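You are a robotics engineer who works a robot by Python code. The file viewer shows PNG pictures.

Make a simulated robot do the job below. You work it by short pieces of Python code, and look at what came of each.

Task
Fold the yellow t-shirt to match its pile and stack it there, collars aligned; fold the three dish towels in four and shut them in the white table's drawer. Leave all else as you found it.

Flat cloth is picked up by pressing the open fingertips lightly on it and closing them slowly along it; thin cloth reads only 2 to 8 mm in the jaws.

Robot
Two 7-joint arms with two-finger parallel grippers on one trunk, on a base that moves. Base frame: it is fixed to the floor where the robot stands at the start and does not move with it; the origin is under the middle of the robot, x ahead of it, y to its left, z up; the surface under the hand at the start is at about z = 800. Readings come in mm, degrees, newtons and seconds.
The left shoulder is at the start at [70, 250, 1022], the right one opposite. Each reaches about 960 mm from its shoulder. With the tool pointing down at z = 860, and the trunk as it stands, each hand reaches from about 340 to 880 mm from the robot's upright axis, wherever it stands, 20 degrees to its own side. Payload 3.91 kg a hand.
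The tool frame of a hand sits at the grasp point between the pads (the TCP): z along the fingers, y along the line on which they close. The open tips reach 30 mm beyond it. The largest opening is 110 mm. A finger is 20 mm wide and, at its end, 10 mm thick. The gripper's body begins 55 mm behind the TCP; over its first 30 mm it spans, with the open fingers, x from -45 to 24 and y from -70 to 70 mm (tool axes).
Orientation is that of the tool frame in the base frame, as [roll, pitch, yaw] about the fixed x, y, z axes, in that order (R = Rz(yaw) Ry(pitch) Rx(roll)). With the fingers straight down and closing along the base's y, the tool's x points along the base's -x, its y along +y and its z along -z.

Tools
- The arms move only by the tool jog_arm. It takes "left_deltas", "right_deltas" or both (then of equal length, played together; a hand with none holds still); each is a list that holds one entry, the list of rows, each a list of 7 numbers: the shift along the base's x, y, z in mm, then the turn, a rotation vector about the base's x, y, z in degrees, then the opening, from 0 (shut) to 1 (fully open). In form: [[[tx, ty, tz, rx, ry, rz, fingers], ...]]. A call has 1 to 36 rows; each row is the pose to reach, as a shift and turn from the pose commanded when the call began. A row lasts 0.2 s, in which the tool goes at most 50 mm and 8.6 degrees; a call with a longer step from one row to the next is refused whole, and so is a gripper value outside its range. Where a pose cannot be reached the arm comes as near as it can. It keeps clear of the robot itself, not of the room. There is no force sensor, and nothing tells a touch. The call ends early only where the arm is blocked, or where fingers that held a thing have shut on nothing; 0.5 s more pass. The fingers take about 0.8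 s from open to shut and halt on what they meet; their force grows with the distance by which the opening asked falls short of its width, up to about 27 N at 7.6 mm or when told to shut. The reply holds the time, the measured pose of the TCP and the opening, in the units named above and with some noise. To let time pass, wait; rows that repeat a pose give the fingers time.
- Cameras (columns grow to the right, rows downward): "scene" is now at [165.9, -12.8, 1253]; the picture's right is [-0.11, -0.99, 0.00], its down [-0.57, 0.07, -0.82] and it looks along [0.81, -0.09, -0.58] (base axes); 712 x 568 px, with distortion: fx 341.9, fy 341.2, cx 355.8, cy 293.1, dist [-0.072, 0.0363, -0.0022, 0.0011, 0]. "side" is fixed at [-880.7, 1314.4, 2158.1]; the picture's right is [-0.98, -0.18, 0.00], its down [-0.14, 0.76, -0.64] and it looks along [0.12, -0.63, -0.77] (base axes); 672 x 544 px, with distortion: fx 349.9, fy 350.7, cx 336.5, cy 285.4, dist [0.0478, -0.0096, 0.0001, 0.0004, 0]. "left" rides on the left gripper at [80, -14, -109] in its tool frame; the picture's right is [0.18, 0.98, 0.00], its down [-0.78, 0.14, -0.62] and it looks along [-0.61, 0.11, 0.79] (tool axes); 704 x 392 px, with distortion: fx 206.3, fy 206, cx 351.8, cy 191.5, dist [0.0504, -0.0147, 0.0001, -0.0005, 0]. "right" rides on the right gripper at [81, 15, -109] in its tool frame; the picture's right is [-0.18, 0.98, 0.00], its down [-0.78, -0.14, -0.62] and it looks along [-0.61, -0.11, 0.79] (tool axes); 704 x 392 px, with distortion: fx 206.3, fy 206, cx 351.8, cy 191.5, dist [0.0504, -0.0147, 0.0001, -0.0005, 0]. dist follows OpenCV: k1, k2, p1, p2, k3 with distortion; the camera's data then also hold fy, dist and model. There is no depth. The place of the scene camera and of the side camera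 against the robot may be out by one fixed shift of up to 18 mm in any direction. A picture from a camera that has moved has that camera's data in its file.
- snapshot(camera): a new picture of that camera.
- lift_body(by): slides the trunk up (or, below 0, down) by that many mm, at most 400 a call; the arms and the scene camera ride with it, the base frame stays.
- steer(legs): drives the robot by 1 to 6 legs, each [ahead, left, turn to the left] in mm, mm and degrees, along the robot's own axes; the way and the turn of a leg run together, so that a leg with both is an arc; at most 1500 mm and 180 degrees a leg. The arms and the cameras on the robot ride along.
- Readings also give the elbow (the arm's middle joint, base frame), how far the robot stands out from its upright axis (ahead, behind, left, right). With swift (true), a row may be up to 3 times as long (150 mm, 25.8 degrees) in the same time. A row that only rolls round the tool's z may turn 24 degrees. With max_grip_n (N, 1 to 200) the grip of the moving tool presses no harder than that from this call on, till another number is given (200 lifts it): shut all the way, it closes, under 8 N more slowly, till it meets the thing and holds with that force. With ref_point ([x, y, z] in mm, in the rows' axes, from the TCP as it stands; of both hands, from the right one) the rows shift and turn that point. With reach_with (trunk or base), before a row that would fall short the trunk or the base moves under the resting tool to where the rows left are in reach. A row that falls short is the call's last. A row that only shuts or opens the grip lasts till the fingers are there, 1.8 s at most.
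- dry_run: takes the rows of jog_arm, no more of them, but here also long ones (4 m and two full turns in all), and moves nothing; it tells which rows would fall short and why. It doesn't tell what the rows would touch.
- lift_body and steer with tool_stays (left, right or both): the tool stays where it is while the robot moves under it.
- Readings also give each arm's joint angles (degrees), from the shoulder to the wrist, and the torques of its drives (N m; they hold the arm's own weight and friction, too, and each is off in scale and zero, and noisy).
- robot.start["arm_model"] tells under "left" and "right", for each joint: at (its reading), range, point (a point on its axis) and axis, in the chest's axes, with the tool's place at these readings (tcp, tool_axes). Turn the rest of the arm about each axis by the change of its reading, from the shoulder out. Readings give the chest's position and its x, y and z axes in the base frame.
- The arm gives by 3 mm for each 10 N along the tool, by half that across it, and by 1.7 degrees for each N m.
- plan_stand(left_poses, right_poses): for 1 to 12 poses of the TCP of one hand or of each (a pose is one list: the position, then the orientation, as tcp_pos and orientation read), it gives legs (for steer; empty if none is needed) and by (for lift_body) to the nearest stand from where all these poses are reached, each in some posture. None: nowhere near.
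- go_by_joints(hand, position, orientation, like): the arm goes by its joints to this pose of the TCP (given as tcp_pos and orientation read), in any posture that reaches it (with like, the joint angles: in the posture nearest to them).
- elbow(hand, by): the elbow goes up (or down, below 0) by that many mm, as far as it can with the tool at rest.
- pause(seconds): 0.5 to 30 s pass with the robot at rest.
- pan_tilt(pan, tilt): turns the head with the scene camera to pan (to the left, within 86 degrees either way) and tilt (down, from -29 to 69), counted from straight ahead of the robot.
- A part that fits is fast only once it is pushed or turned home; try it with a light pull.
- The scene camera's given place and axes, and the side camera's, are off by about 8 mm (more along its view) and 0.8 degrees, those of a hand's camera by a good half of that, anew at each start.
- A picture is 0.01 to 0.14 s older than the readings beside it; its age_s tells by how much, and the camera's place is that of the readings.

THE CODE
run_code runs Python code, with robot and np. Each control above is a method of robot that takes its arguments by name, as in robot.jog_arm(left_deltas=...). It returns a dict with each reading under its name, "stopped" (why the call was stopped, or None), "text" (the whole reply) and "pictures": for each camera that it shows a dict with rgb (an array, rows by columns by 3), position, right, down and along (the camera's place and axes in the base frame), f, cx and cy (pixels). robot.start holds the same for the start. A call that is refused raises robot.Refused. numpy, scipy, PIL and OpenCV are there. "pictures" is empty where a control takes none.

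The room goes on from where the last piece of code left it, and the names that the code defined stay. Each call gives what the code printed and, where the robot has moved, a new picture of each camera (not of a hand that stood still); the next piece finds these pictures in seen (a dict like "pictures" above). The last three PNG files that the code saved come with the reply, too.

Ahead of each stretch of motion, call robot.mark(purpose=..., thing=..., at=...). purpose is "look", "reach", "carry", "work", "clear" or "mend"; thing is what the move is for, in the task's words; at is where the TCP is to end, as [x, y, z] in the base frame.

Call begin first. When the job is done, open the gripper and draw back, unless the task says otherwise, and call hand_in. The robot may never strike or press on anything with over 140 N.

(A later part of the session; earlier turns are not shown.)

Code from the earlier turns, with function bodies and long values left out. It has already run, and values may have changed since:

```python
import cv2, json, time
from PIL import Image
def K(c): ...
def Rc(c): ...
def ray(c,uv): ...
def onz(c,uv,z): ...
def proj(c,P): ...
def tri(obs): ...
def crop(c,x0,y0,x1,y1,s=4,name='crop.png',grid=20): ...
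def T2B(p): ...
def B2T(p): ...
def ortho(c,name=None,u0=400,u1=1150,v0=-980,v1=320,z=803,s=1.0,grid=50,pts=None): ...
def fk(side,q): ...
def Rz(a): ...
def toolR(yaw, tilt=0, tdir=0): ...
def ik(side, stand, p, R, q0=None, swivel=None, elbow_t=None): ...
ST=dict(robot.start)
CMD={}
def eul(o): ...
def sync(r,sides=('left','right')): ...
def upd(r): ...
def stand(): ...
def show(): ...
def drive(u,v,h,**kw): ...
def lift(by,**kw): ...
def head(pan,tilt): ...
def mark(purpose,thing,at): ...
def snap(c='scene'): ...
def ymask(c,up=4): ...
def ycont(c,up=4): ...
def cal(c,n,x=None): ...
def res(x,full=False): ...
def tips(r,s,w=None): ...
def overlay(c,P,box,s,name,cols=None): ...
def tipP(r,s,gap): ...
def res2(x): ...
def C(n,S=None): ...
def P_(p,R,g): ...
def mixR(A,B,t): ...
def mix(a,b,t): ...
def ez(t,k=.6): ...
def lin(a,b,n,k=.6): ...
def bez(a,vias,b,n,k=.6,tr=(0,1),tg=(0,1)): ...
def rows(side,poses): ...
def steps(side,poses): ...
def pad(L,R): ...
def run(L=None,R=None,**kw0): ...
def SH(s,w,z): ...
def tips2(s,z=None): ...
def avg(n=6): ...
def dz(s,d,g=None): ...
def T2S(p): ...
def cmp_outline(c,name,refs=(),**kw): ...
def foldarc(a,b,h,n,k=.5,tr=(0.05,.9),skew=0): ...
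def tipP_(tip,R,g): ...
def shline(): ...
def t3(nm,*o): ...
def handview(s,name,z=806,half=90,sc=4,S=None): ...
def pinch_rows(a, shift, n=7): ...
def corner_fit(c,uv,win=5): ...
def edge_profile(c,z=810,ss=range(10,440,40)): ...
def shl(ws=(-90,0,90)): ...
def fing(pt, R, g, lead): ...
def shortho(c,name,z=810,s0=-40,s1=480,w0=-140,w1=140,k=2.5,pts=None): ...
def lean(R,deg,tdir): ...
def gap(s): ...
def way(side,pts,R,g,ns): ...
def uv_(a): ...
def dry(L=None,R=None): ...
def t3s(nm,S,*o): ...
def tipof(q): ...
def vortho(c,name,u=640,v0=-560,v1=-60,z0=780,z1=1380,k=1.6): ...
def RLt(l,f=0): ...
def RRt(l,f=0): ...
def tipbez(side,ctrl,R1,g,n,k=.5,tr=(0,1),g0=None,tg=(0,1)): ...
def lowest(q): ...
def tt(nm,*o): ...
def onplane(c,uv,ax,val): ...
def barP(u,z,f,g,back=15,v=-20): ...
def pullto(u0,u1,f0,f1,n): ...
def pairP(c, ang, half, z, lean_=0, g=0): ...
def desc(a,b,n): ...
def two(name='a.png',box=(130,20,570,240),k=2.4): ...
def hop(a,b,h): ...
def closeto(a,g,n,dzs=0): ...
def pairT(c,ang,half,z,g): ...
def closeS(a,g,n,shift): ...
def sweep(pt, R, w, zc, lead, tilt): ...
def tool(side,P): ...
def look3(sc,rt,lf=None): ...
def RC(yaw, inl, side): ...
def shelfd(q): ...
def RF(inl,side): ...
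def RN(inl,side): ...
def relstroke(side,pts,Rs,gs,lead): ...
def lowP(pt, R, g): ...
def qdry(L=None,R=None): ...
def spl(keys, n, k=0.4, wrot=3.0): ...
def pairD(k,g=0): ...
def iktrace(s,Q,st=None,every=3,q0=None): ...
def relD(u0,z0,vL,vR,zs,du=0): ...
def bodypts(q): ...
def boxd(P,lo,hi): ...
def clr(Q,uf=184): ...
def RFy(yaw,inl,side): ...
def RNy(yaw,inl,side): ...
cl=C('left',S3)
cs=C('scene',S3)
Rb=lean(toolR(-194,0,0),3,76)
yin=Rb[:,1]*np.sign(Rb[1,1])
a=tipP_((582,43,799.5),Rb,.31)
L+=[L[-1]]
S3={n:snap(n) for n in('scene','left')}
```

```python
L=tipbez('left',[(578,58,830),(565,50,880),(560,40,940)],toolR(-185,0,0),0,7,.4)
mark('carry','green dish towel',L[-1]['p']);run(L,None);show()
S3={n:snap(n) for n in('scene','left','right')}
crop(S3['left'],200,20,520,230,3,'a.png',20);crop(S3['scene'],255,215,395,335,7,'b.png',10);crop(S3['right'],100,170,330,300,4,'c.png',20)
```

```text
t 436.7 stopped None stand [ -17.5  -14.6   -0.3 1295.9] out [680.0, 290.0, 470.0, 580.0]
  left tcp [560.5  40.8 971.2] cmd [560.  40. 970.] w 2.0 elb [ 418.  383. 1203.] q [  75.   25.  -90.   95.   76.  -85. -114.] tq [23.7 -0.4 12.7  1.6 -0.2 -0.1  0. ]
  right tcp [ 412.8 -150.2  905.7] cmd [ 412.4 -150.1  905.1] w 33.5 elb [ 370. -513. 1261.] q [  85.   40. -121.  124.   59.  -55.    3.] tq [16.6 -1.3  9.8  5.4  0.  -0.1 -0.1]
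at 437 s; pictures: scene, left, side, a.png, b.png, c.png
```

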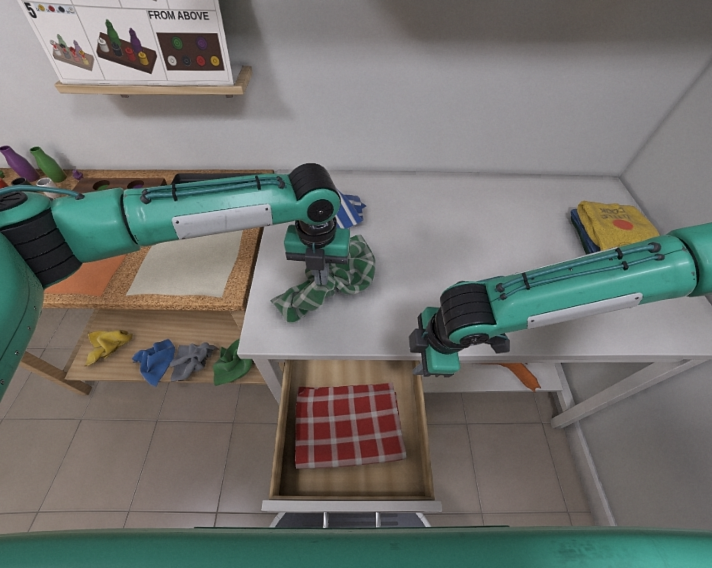

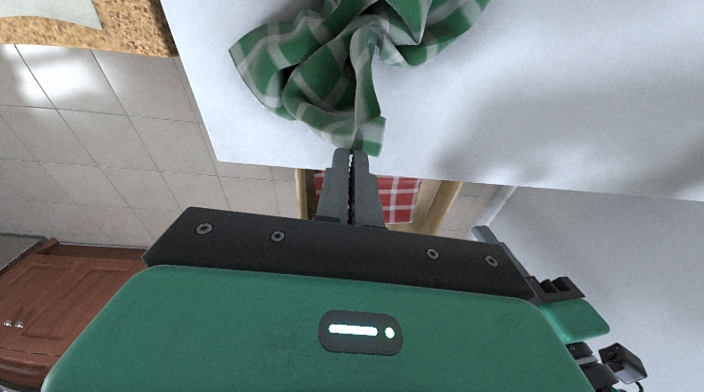

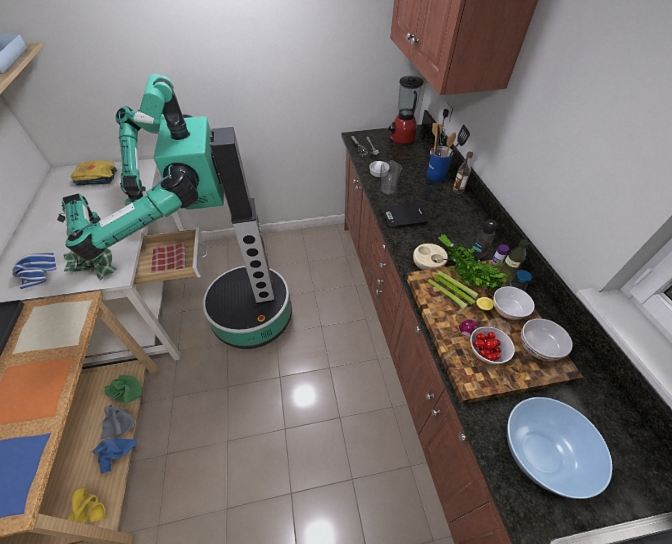

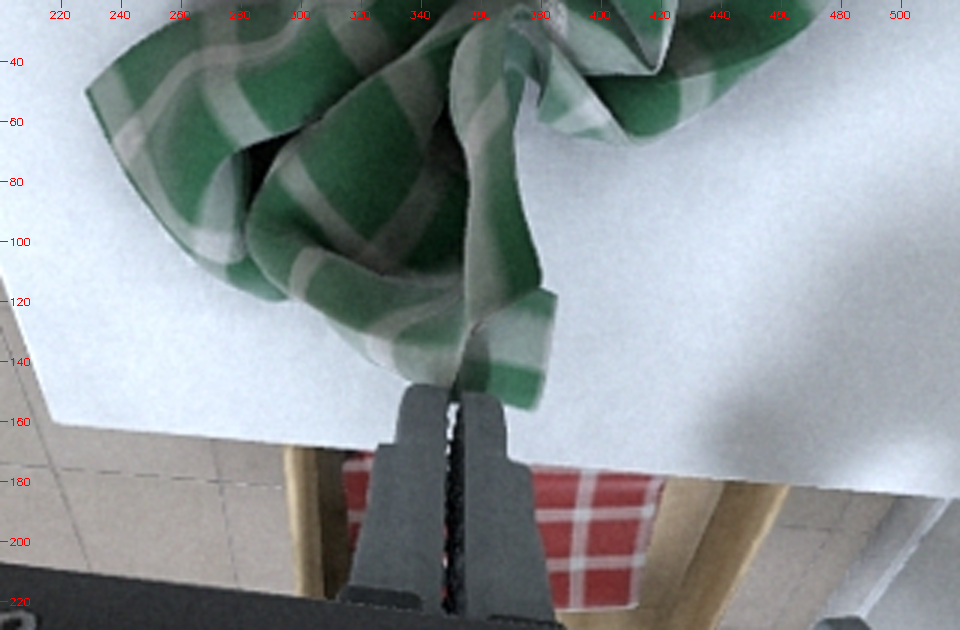

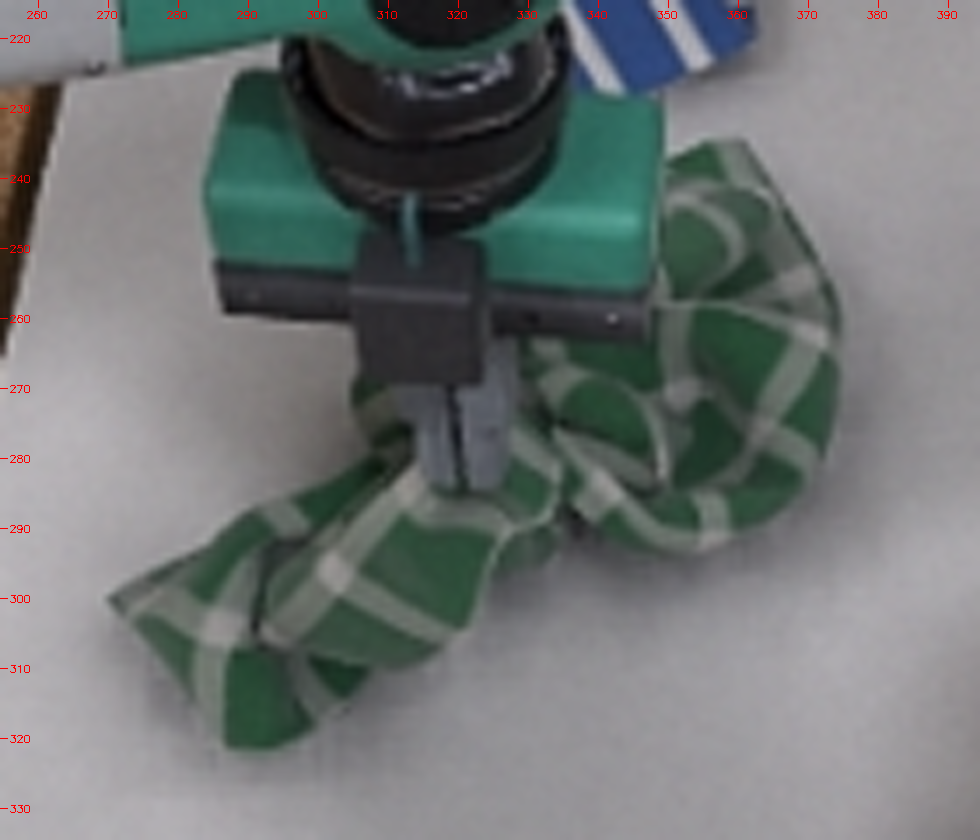

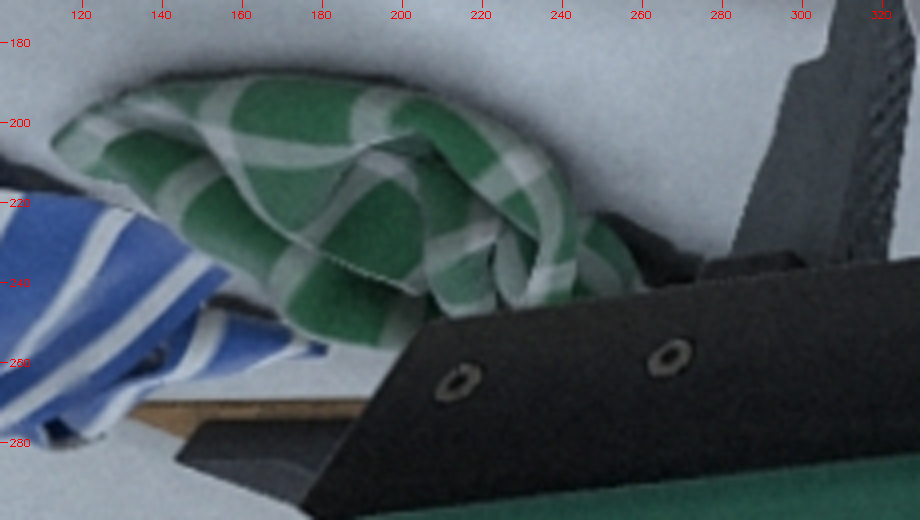

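```python
Rh=lean(toolR(-180,0,0),25,-60)
L=tipbez('left',[(560,40,1100),(560,30,1280),(560,20,1375)],Rh,0,16,.5,tr=(.3,1))
t=dry(L,None)
if 'every row' in t:
    mark('carry','green dish towel',L[-1]['p']);run(L,None);show()
    S3={n:snap(n) for n in('scene','left','right','side')}
    crop(S3['left'],200,0,520,230,3,'a.png',20);crop(S3['scene'],240,100,420,350,4,'b.png',10);crop(S3['side'],50,130,170,290,6,'c.png',20)
```

```text
left rows 16 maxstep [36.6  2.6]
every row is in reach
t 441.2 stopped None stand [ -17.4  -14.5   -0.3 1295.7] out [650.0, 290.0, 500.0, 580.0]
  left tcp [ 552.9   31.7 1403.1] cmd [ 553.7   31.  1402.2] w 2.0 elb [ 410.  403. 1386.] q [ 103.   28.  -64.   96.  100.  -96. -107.] tq [22.6 -0.6 11.9 -2.  -0.3  0.3  0.1]
  right tcp [ 412.6 -149.9  905.7] cmd [ 412.4 -150.1  905.1] w 33.5 elb [ 370. -513. 1260.] q [  85.   40. -121.  124.   59.  -55.    3.] tq [16.8 -0.5  9.3  5.4  0.  -0.2 -0.1]
at 444 s; pictures: scene, left, side, a.png, b.png, c.png
```

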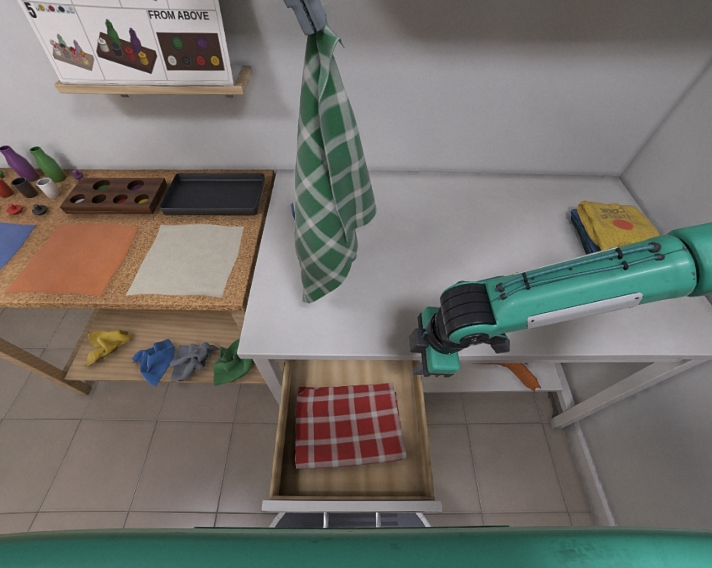

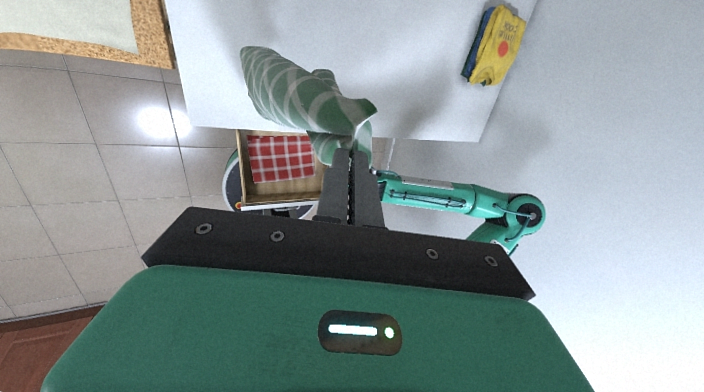

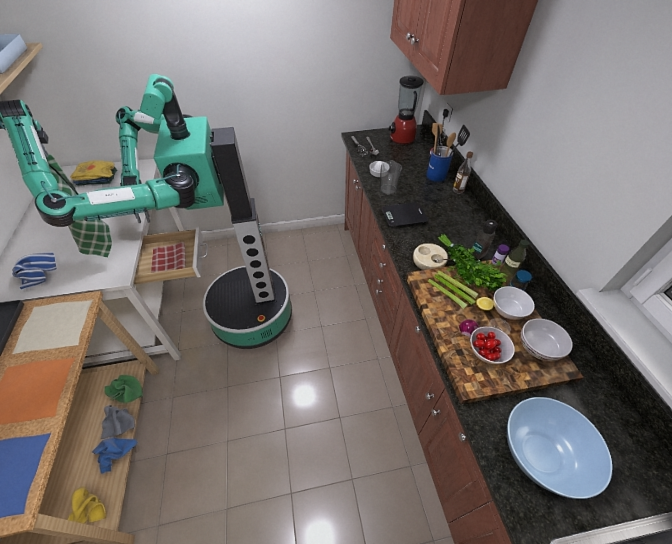

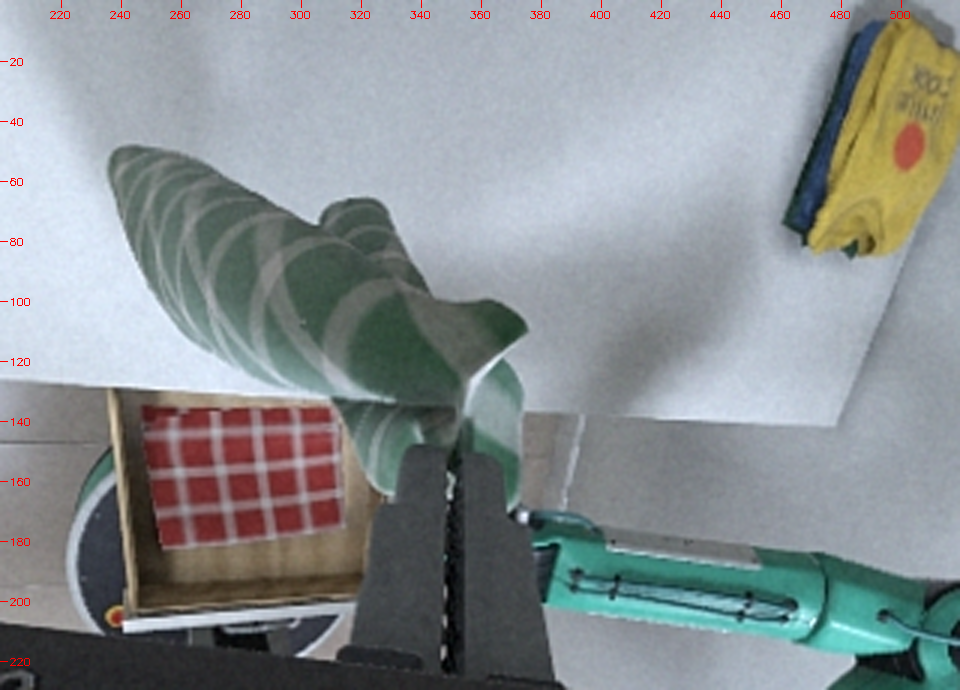

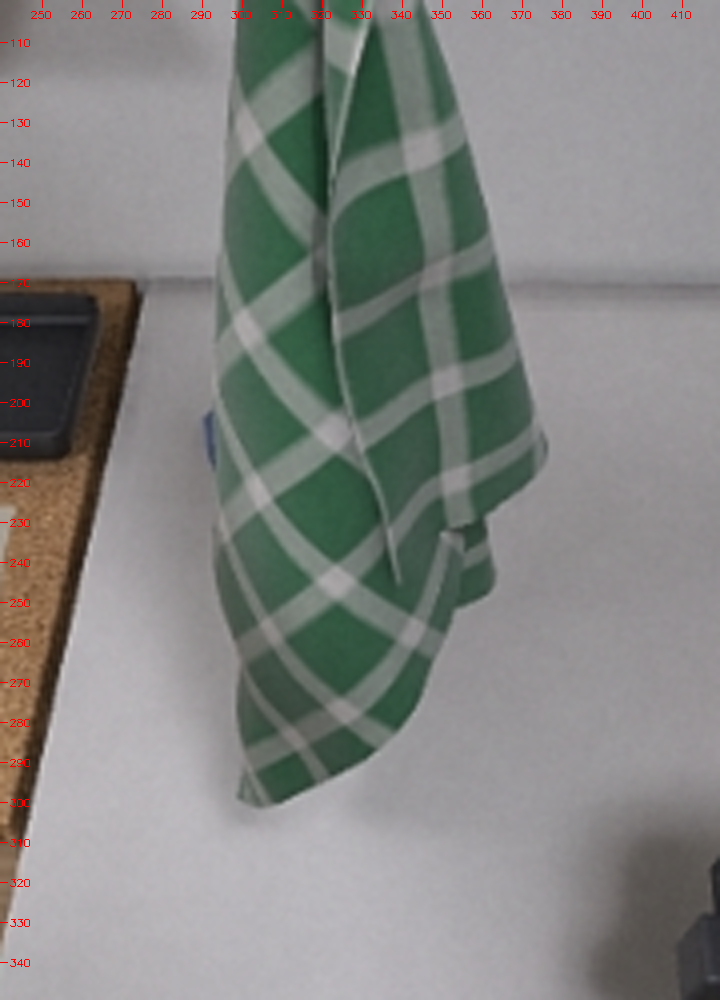

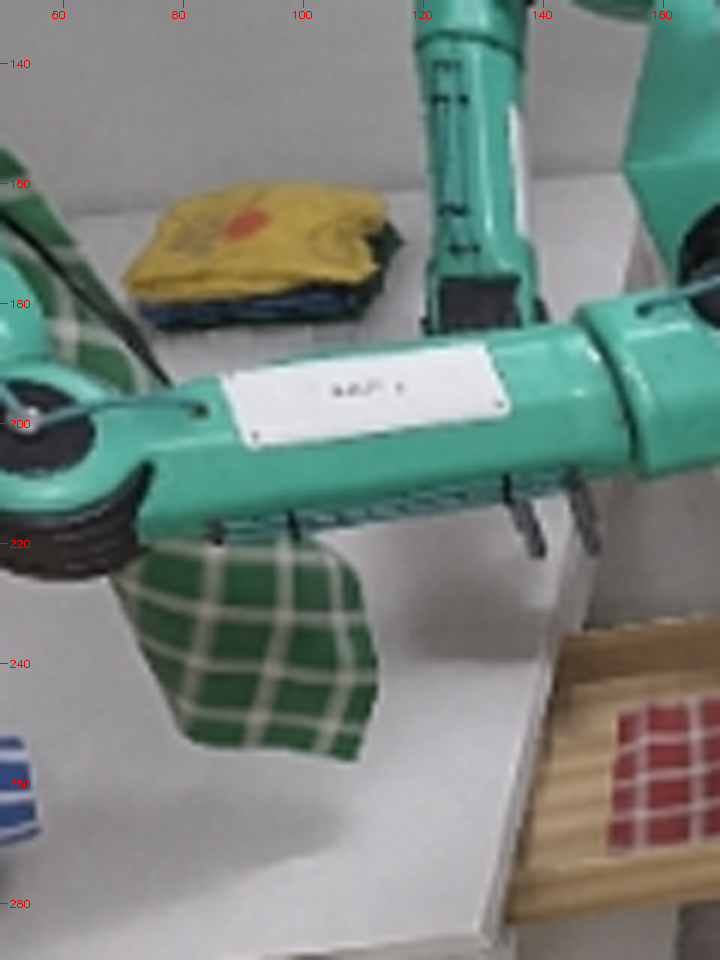

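```python
S3={n:snap(n) for n in('scene','left','side')}
crop(S3['scene'],270,0,400,170,6,'a.png',10);crop(S3['scene'],270,140,400,310,6,'b.png',10)
cs=C('scene',S3);print(B2T(cs['position']))
for u in(480,500,530,560): print(u,onplane(cs,(339.3,245),0,u).round(0),onplane(cs,(352,233),0,u).round(0),onplane(cs,(376,212),0,u).round(0),onplane(cs,(303,301),0,u).round(0))
t3s('bottom',S3,('scene',(303,301)),('side',(108.5,256)))
```

```text
[ 136.3   -9.7 1501.3]
480 [ 480.    5. 1133.] [ 480.  -13. 1157.] [ 480.  -44. 1196.] [480.  75. 985.]
500 [ 500.    6. 1111.] [ 500.  -13. 1137.] [ 500.  -47. 1178.] [500.  80. 955.]
530 [ 530.    7. 1079.] [ 530.  -14. 1107.] [ 530.  -50. 1152.] [530.  87. 910.]
560 [ 560.    9. 1047.] [ 560.  -14. 1077.] [ 560.  -53. 1125.] [560.  95. 865.]
bottom [549.7  92.4 877.1] [0.9 0.5]
at 446 s; pictures: a.png, b.png
```

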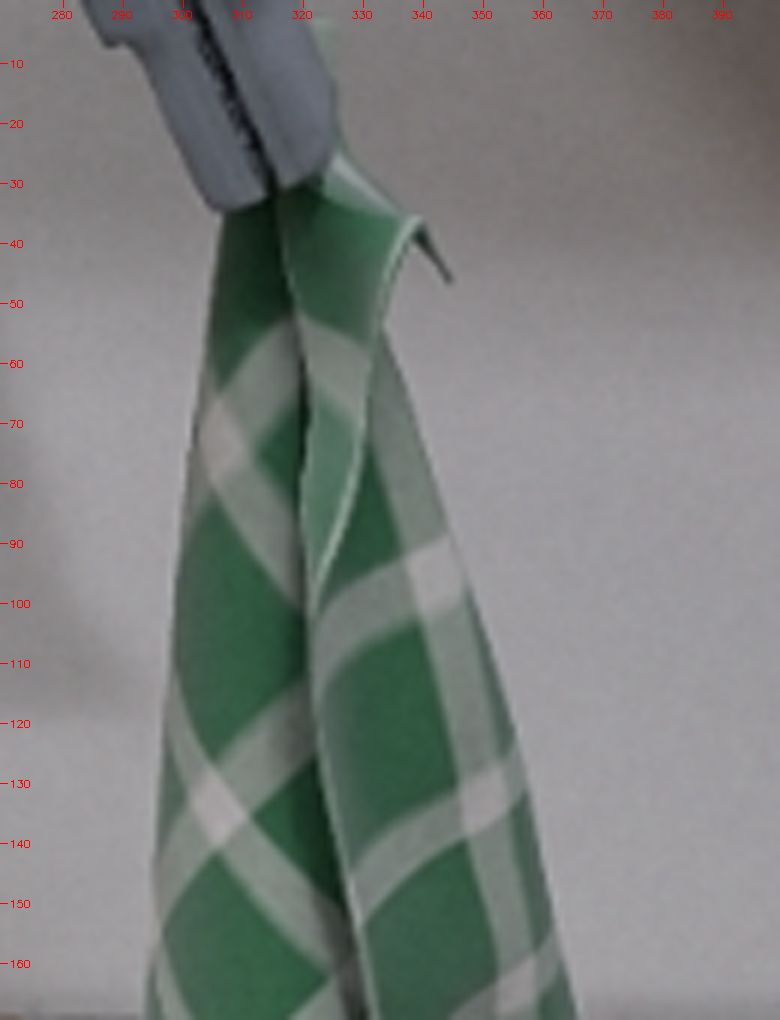

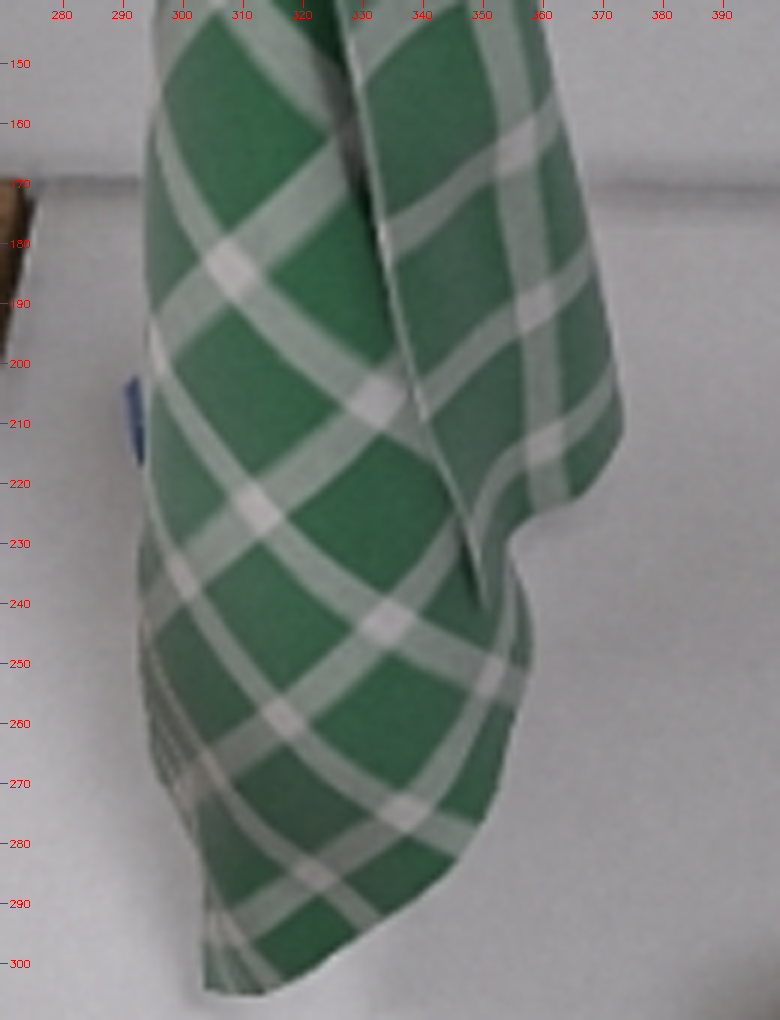

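```python
for az in(10,20,30):
    Rg=toolR(az,82,az)
    R=tipbez('right',[(440,-140,960),(430,-60,1080),(445,-20,1092)],Rg,.4,18,.5)
    t=qdry(None,R);print(az,t,steps('right',R))
iktrace('right',R,every=4)
```

```text
10 right hand would fall short: row 11, 12, 13, 14 (row 11: joint 4 at its end (1 is at the shoulder); short by 15.0 mm and 5.0 degrees; another posture of the arm reaches the last pose; with reach_with the robot looks for a place from which the rows are in reach) (np.float64(19.145023517712765), np.float64(6.417827639198557))
20 right hand would fall short: row 12, 13, 14 (row 12: joint 4 at its end (1 is at the shoulder); short by 16.0 mm and 6.0 degrees; another posture of the arm reaches the last pose; with reach_with the robot looks for a place from which the rows are in reach) (np.float64(18.984168246492654), np.float64(6.021369942379687))
30 every row is in reach (np.float64(18.859777193229565), np.float64(5.658161324246352))
right 0 [  85.   42. -120.  124.   57.  -52.    4.] 0.0 tip [ 418. -144.  884.] elb [ 359. -523. 1260.] wr [ 389. -192. 1097.]
right 4 [  82.   51. -113.  132.   45.  -47.   18.] 0.0 tip [ 428. -131.  939.] elb [ 315. -566. 1252.] wr [ 362. -220. 1129.]
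right 8 [  73.   54. -101.  140.   24.  -49.   41.] 0.0 tip [ 434.  -96. 1011.] elb [ 290. -580. 1219.] wr [ 322. -216. 1157.]
right 12 [ 60.  48. -91. 144.  -1. -60.  62.] 0.0 tip [ 438.  -53. 1068.] elb [ 297. -551. 1155.] wr [ 283. -180. 1158.]
right 16 [ 48.  39. -88. 142. -24. -69.  74.] 0.0 tip [ 444.  -24. 1091.] elb [ 296. -503. 1084.] wr [ 260. -138. 1131.]
right 17 [ 46.  38. -87. 141. -29. -70.  76.] 0.0 tip [ 445.  -20. 1092.] elb [ 293. -494. 1070.] wr [ 256. -129. 1123.]
at 446 s; pictures: scene, side
```

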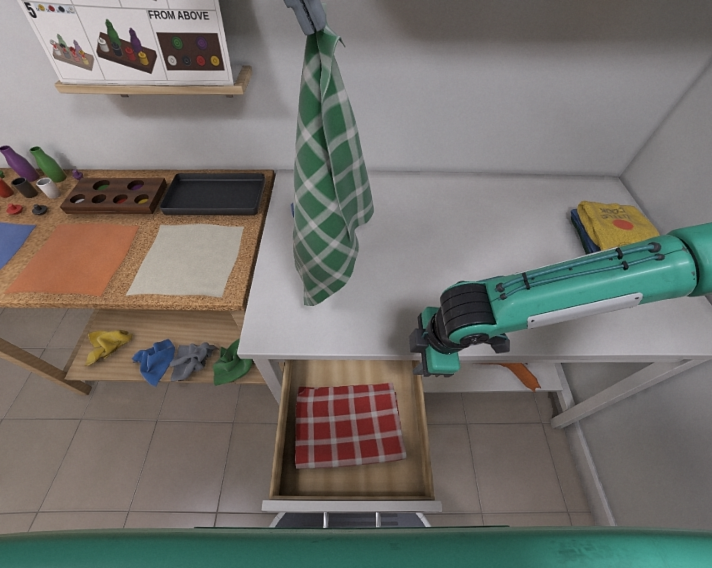

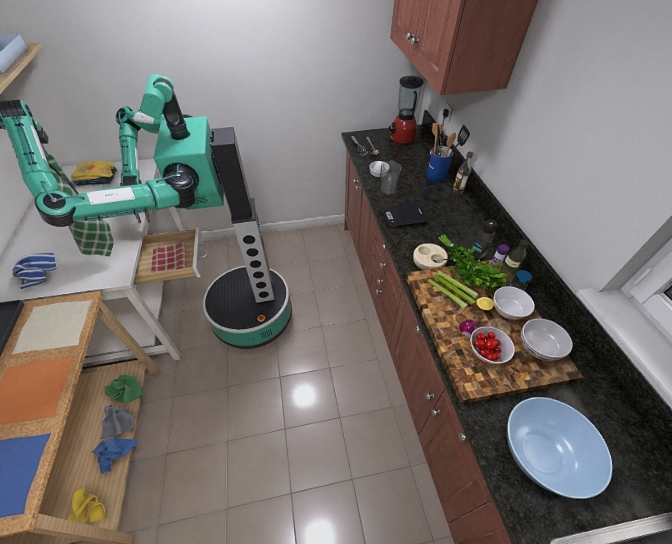

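```python
Rg=toolR(15,92,15)
R=tipbez('right',[(450,-120,900),(445,-30,1000),(445,-20,1088)],Rg,.4,18,.5,tr=(0,.85))
t=dry(None,R)
if 'every row' in t:
    mark('reach','green dish towel',R[-1]['p']);run(None,R);show()
    S3=look3((270,140,420,320),(230,20,470,230))
```

```text
right rows 18 maxstep [18.3  7.8]
every row is in reach
t 450.1 stopped None stand [ -17.4  -14.5   -0.3 1295.7] out [650.0, 290.0, 500.0, 490.0]
  left tcp [ 552.8   32.3 1403. ] cmd [ 553.7   31.  1402.2] w 2.0 elb [ 410.  402. 1385.] q [ 103.   28.  -64.   96.  100.  -96. -107.] tq [22.8 -0.7 11.7 -2.2 -0.3  0.3  0.1]
  right tcp [ 416.2  -27.7 1088.1] cmd [ 416.   -27.8 1087. ] w 42.5 elb [ 264. -436.  999.] q [ 35.  28. -86. 135. -52. -82.  74.] tq [11.6 -0.9  6.9 11.3 -1.   0.1 -0.2]
at 450 s; pictures: scene, right, side, a.png, b.png
```

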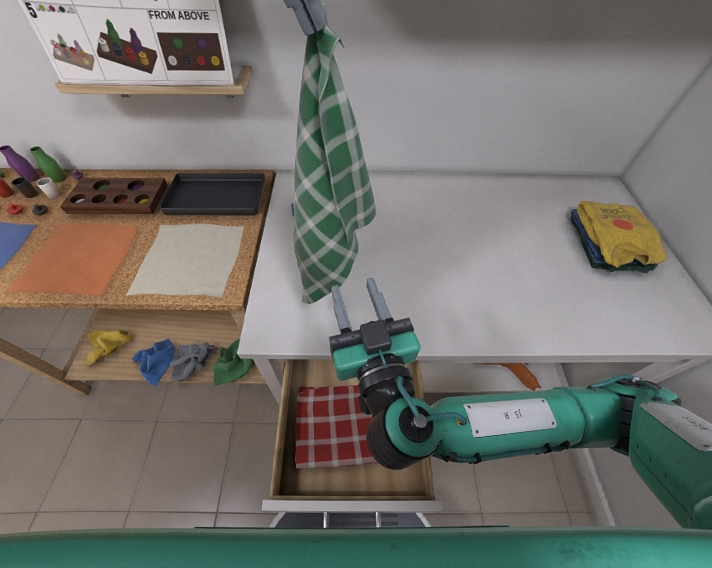

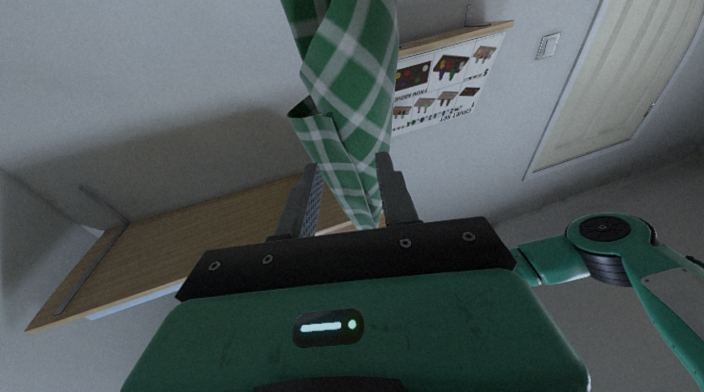

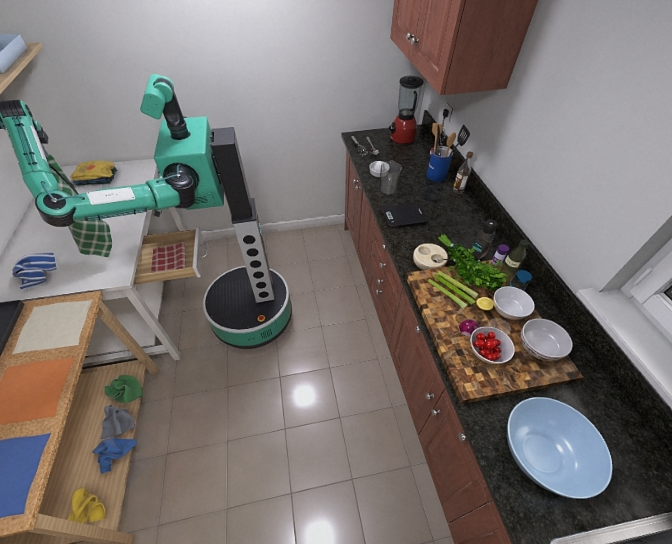

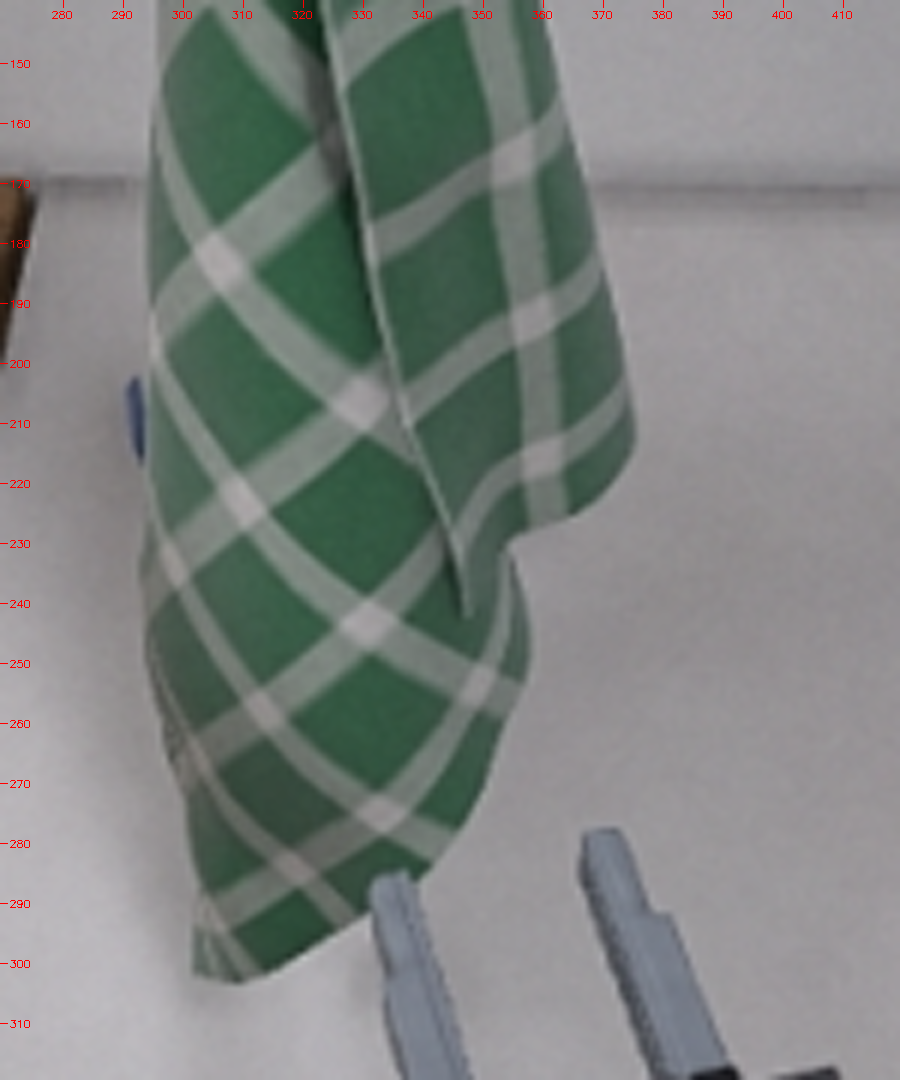

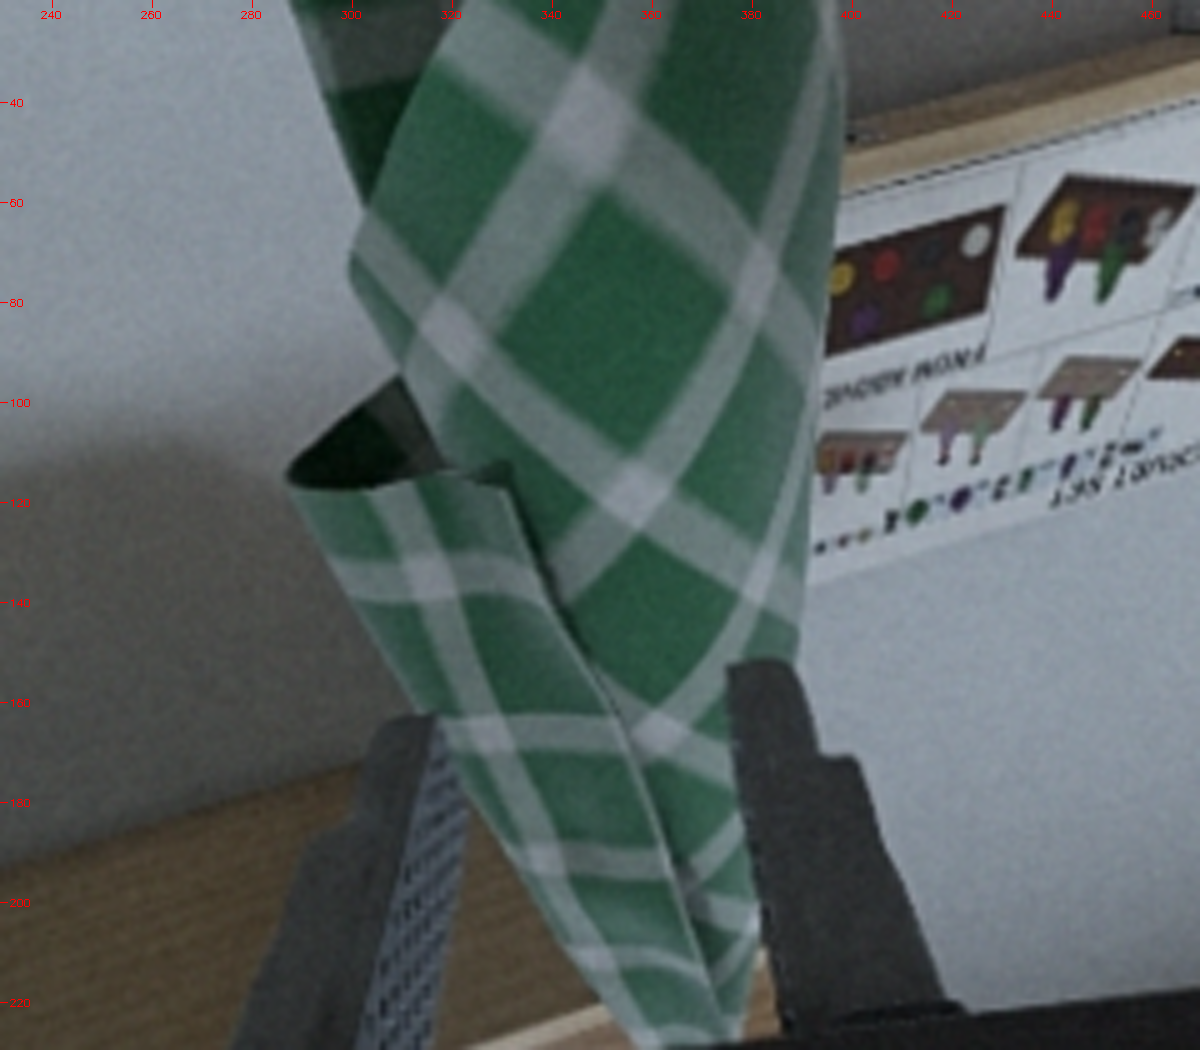

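```python
pts={}
for nm,sc,rt in[('corner',(347,242),(329.5,117)),('edge s1',(345.5,229),(338.5,136)),('edge s2',(338.3,208),(354.5,166.5)),('flapX',(360,216),(315,135)),('flapX2',(358,193),(327,166.5)),('flap bottom',(360.5,227),(309,115.5)),('fold',(375.5,212),(287.5,115)),
   ('cone1',(349,254),(319,87)),('cone2',(331.5,243.5),(356,118)),('cone3',(330.5,206.5),(361,167)),('cone4',(310,223.5),(381,137)),('cone5',(333,275),(347,45))]:
    pts[nm]=t3s(nm,S3,('scene',sc),('right',rt))
```

```text
corner [ 539.6  -10.1 1076.7] [3.1 4.6]
edge s1 [ 543.7   -6.3 1103. ] [2.3 3. ]
edge s2 [ 540.7    4.7 1150.2] [2.1 2.4]
flapX [ 572.1  -31.9 1105.2] [3.  3.7]
flapX2 [ 569.9  -28.3 1155. ] [3.7 3.9]
flap bottom [ 572.3  -32.5 1079.4] [2.4 3.3]
fold [ 607.5  -60.1 1082.3] [2.2 3. ]
cone1 [ 540.3  -13.2 1045.2] [2.8 4.8]
cone2 [ 530.9   16.8 1082.7] [2.5 3.7]
cone3 [ 540.3   14.9 1153.9] [3.2 3.4]
cone4 [ 541.    48.7 1119.3] [3.4 4.3]
cone5 [ 517.2   16.6 1015.2] [2.3 5. ]
at 450 s; pictures: none, as the robot has not moved
```

```python
Rh=lean(toolR(-132,0,0),25,-60)
L=tipbez('left',[(560,22,1375)],Rh,0,9,.8)
t=dry(L,None)
if 'every row' in t:
    mark('work','green dish towel',L[-1]['p']);run(L,None);show()
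```

```text
left rows 9 maxstep [0.3 6.1]
every row is in reach
t 452.5 stopped None stand [ -17.4  -14.5   -0.3 1295.9] out [610.0, 290.0, 510.0, 490.0]
  left tcp [ 552.9   34.5 1402.6] cmd [ 553.7   33.  1402.2] w 2.0 elb [ 404.  409. 1394.] q [104.  29. -66.  96. 102. -94. -60.] tq [22.5 -1.7 11.9 -2.5 -0.3  0.3  0. ]
  right tcp [ 416.3  -27.9 1087.8] cmd [ 416.   -27.8 1087. ] w 42.5 elb [ 264. -436.  999.] q [ 35.  28. -86. 135. -52. -82.  75.] tq [11.  -0.7  6.7 11.1 -1.  -0.  -0.1]
at 453 s; pictures: scene, left, side
```

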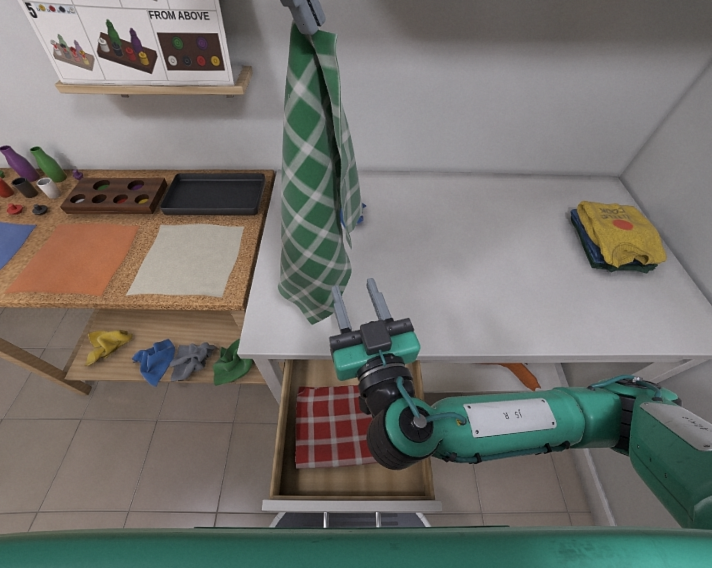

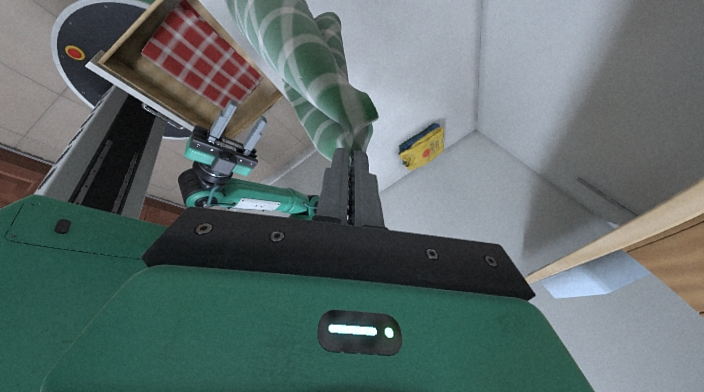

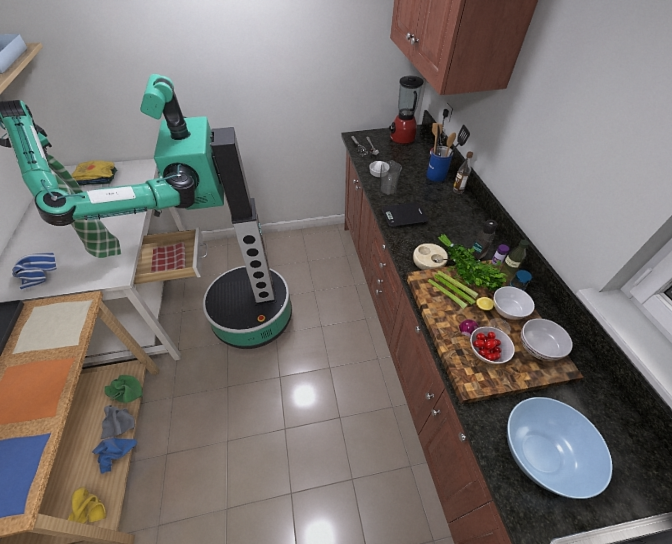

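```python
S3=look3((290,150,440,320),(230,20,470,230))
```

```text
at 455 s; pictures: a.png, b.png
```

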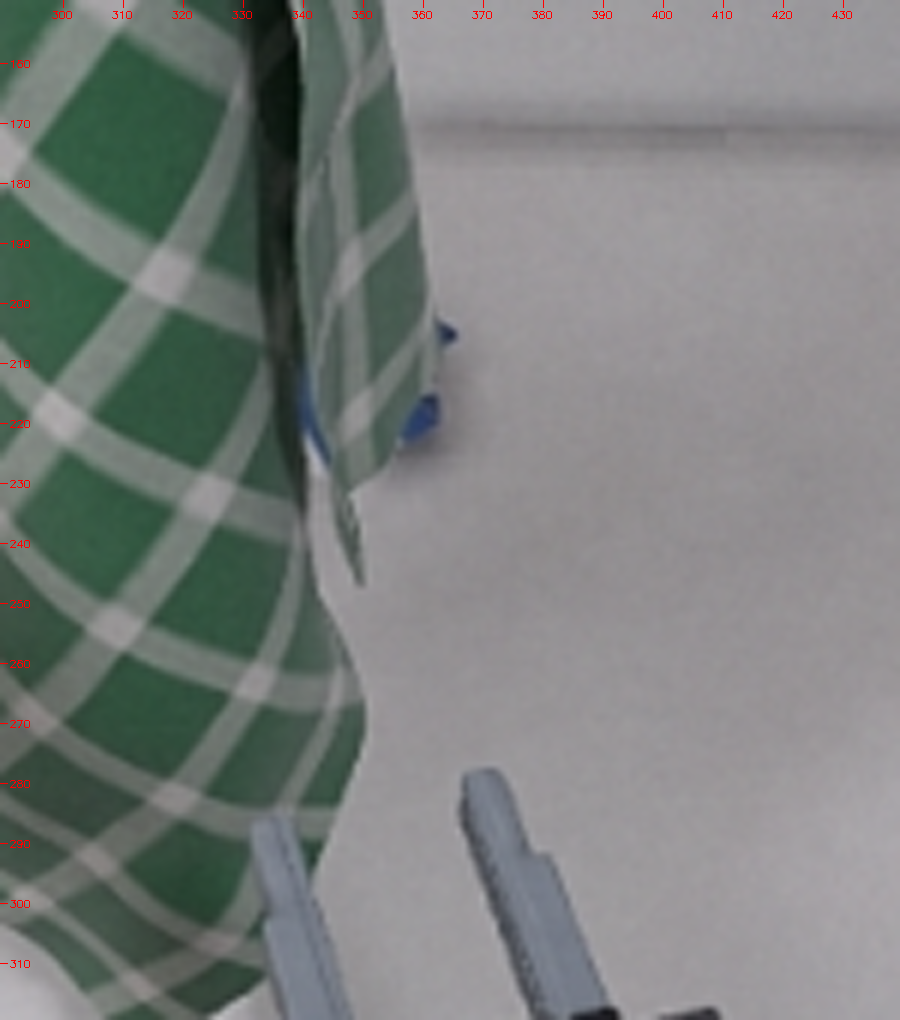

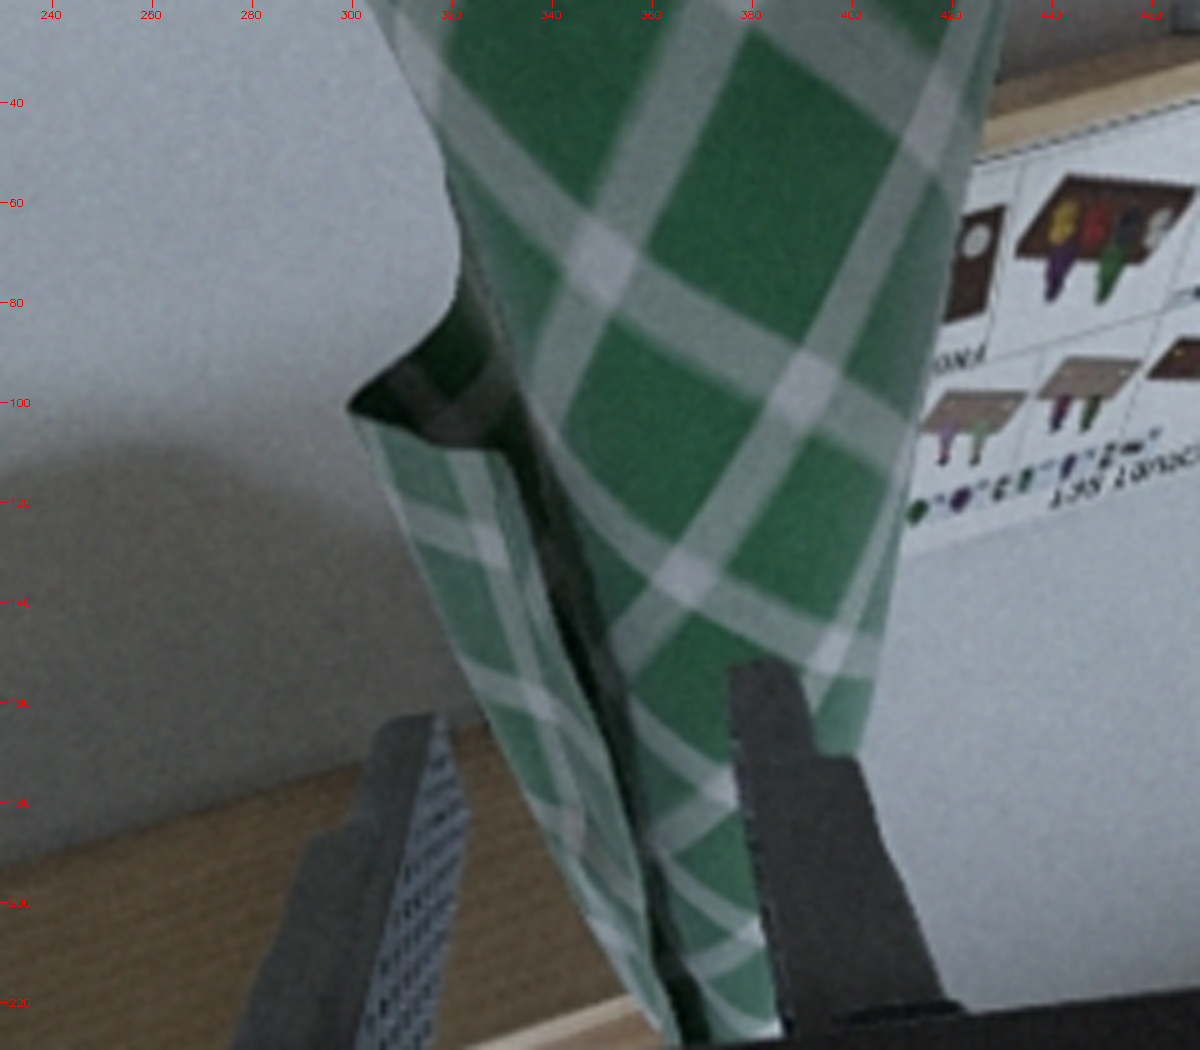

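```python
P0=t3s('corner',S3,('scene',(349.7,247)),('right',(330,111)));print(tool('right',P0))
P1=t3s('flapX',S3,('scene',(348.5,219)),('right',(327,128)));print(tool('right',P1))
P2=t3s('cone',S3,('scene',(332,263.5)),('right',(350,72)));print(tool('right',P2))
P2=t3s('cone',S3,('scene',(324.5,232)),('right',(367,136)));print(tool('right',P2))
ims=[]
for i in range(4):
    robot.pause(seconds=.5);ims.append(snap('scene')['rgb'][170:290,310:390])
Image.fromarray(cv2.resize(np.hstack(ims),None,fx=4,fy=4,interpolation=cv2.INTER_CUBIC)).save('a.png')
```

```text
corner [ 534.9  -11.6 1069. ] [1.2 1.9]
[ 22.5 -15.  118.1]
flapX [ 570.9  -13.3 1099.9] [3.5 4.4]
[ -7.3 -26.  153.4]
cone [ 526.3   17.6 1036.6] [2.5 4.6]
[ 54.9  15.4 116.4]
cone [ 532.5   26.9 1108.1] [2.6 3.5]
[-16.3  22.9 127. ]
at 459 s; pictures: scene, side, a.png
```

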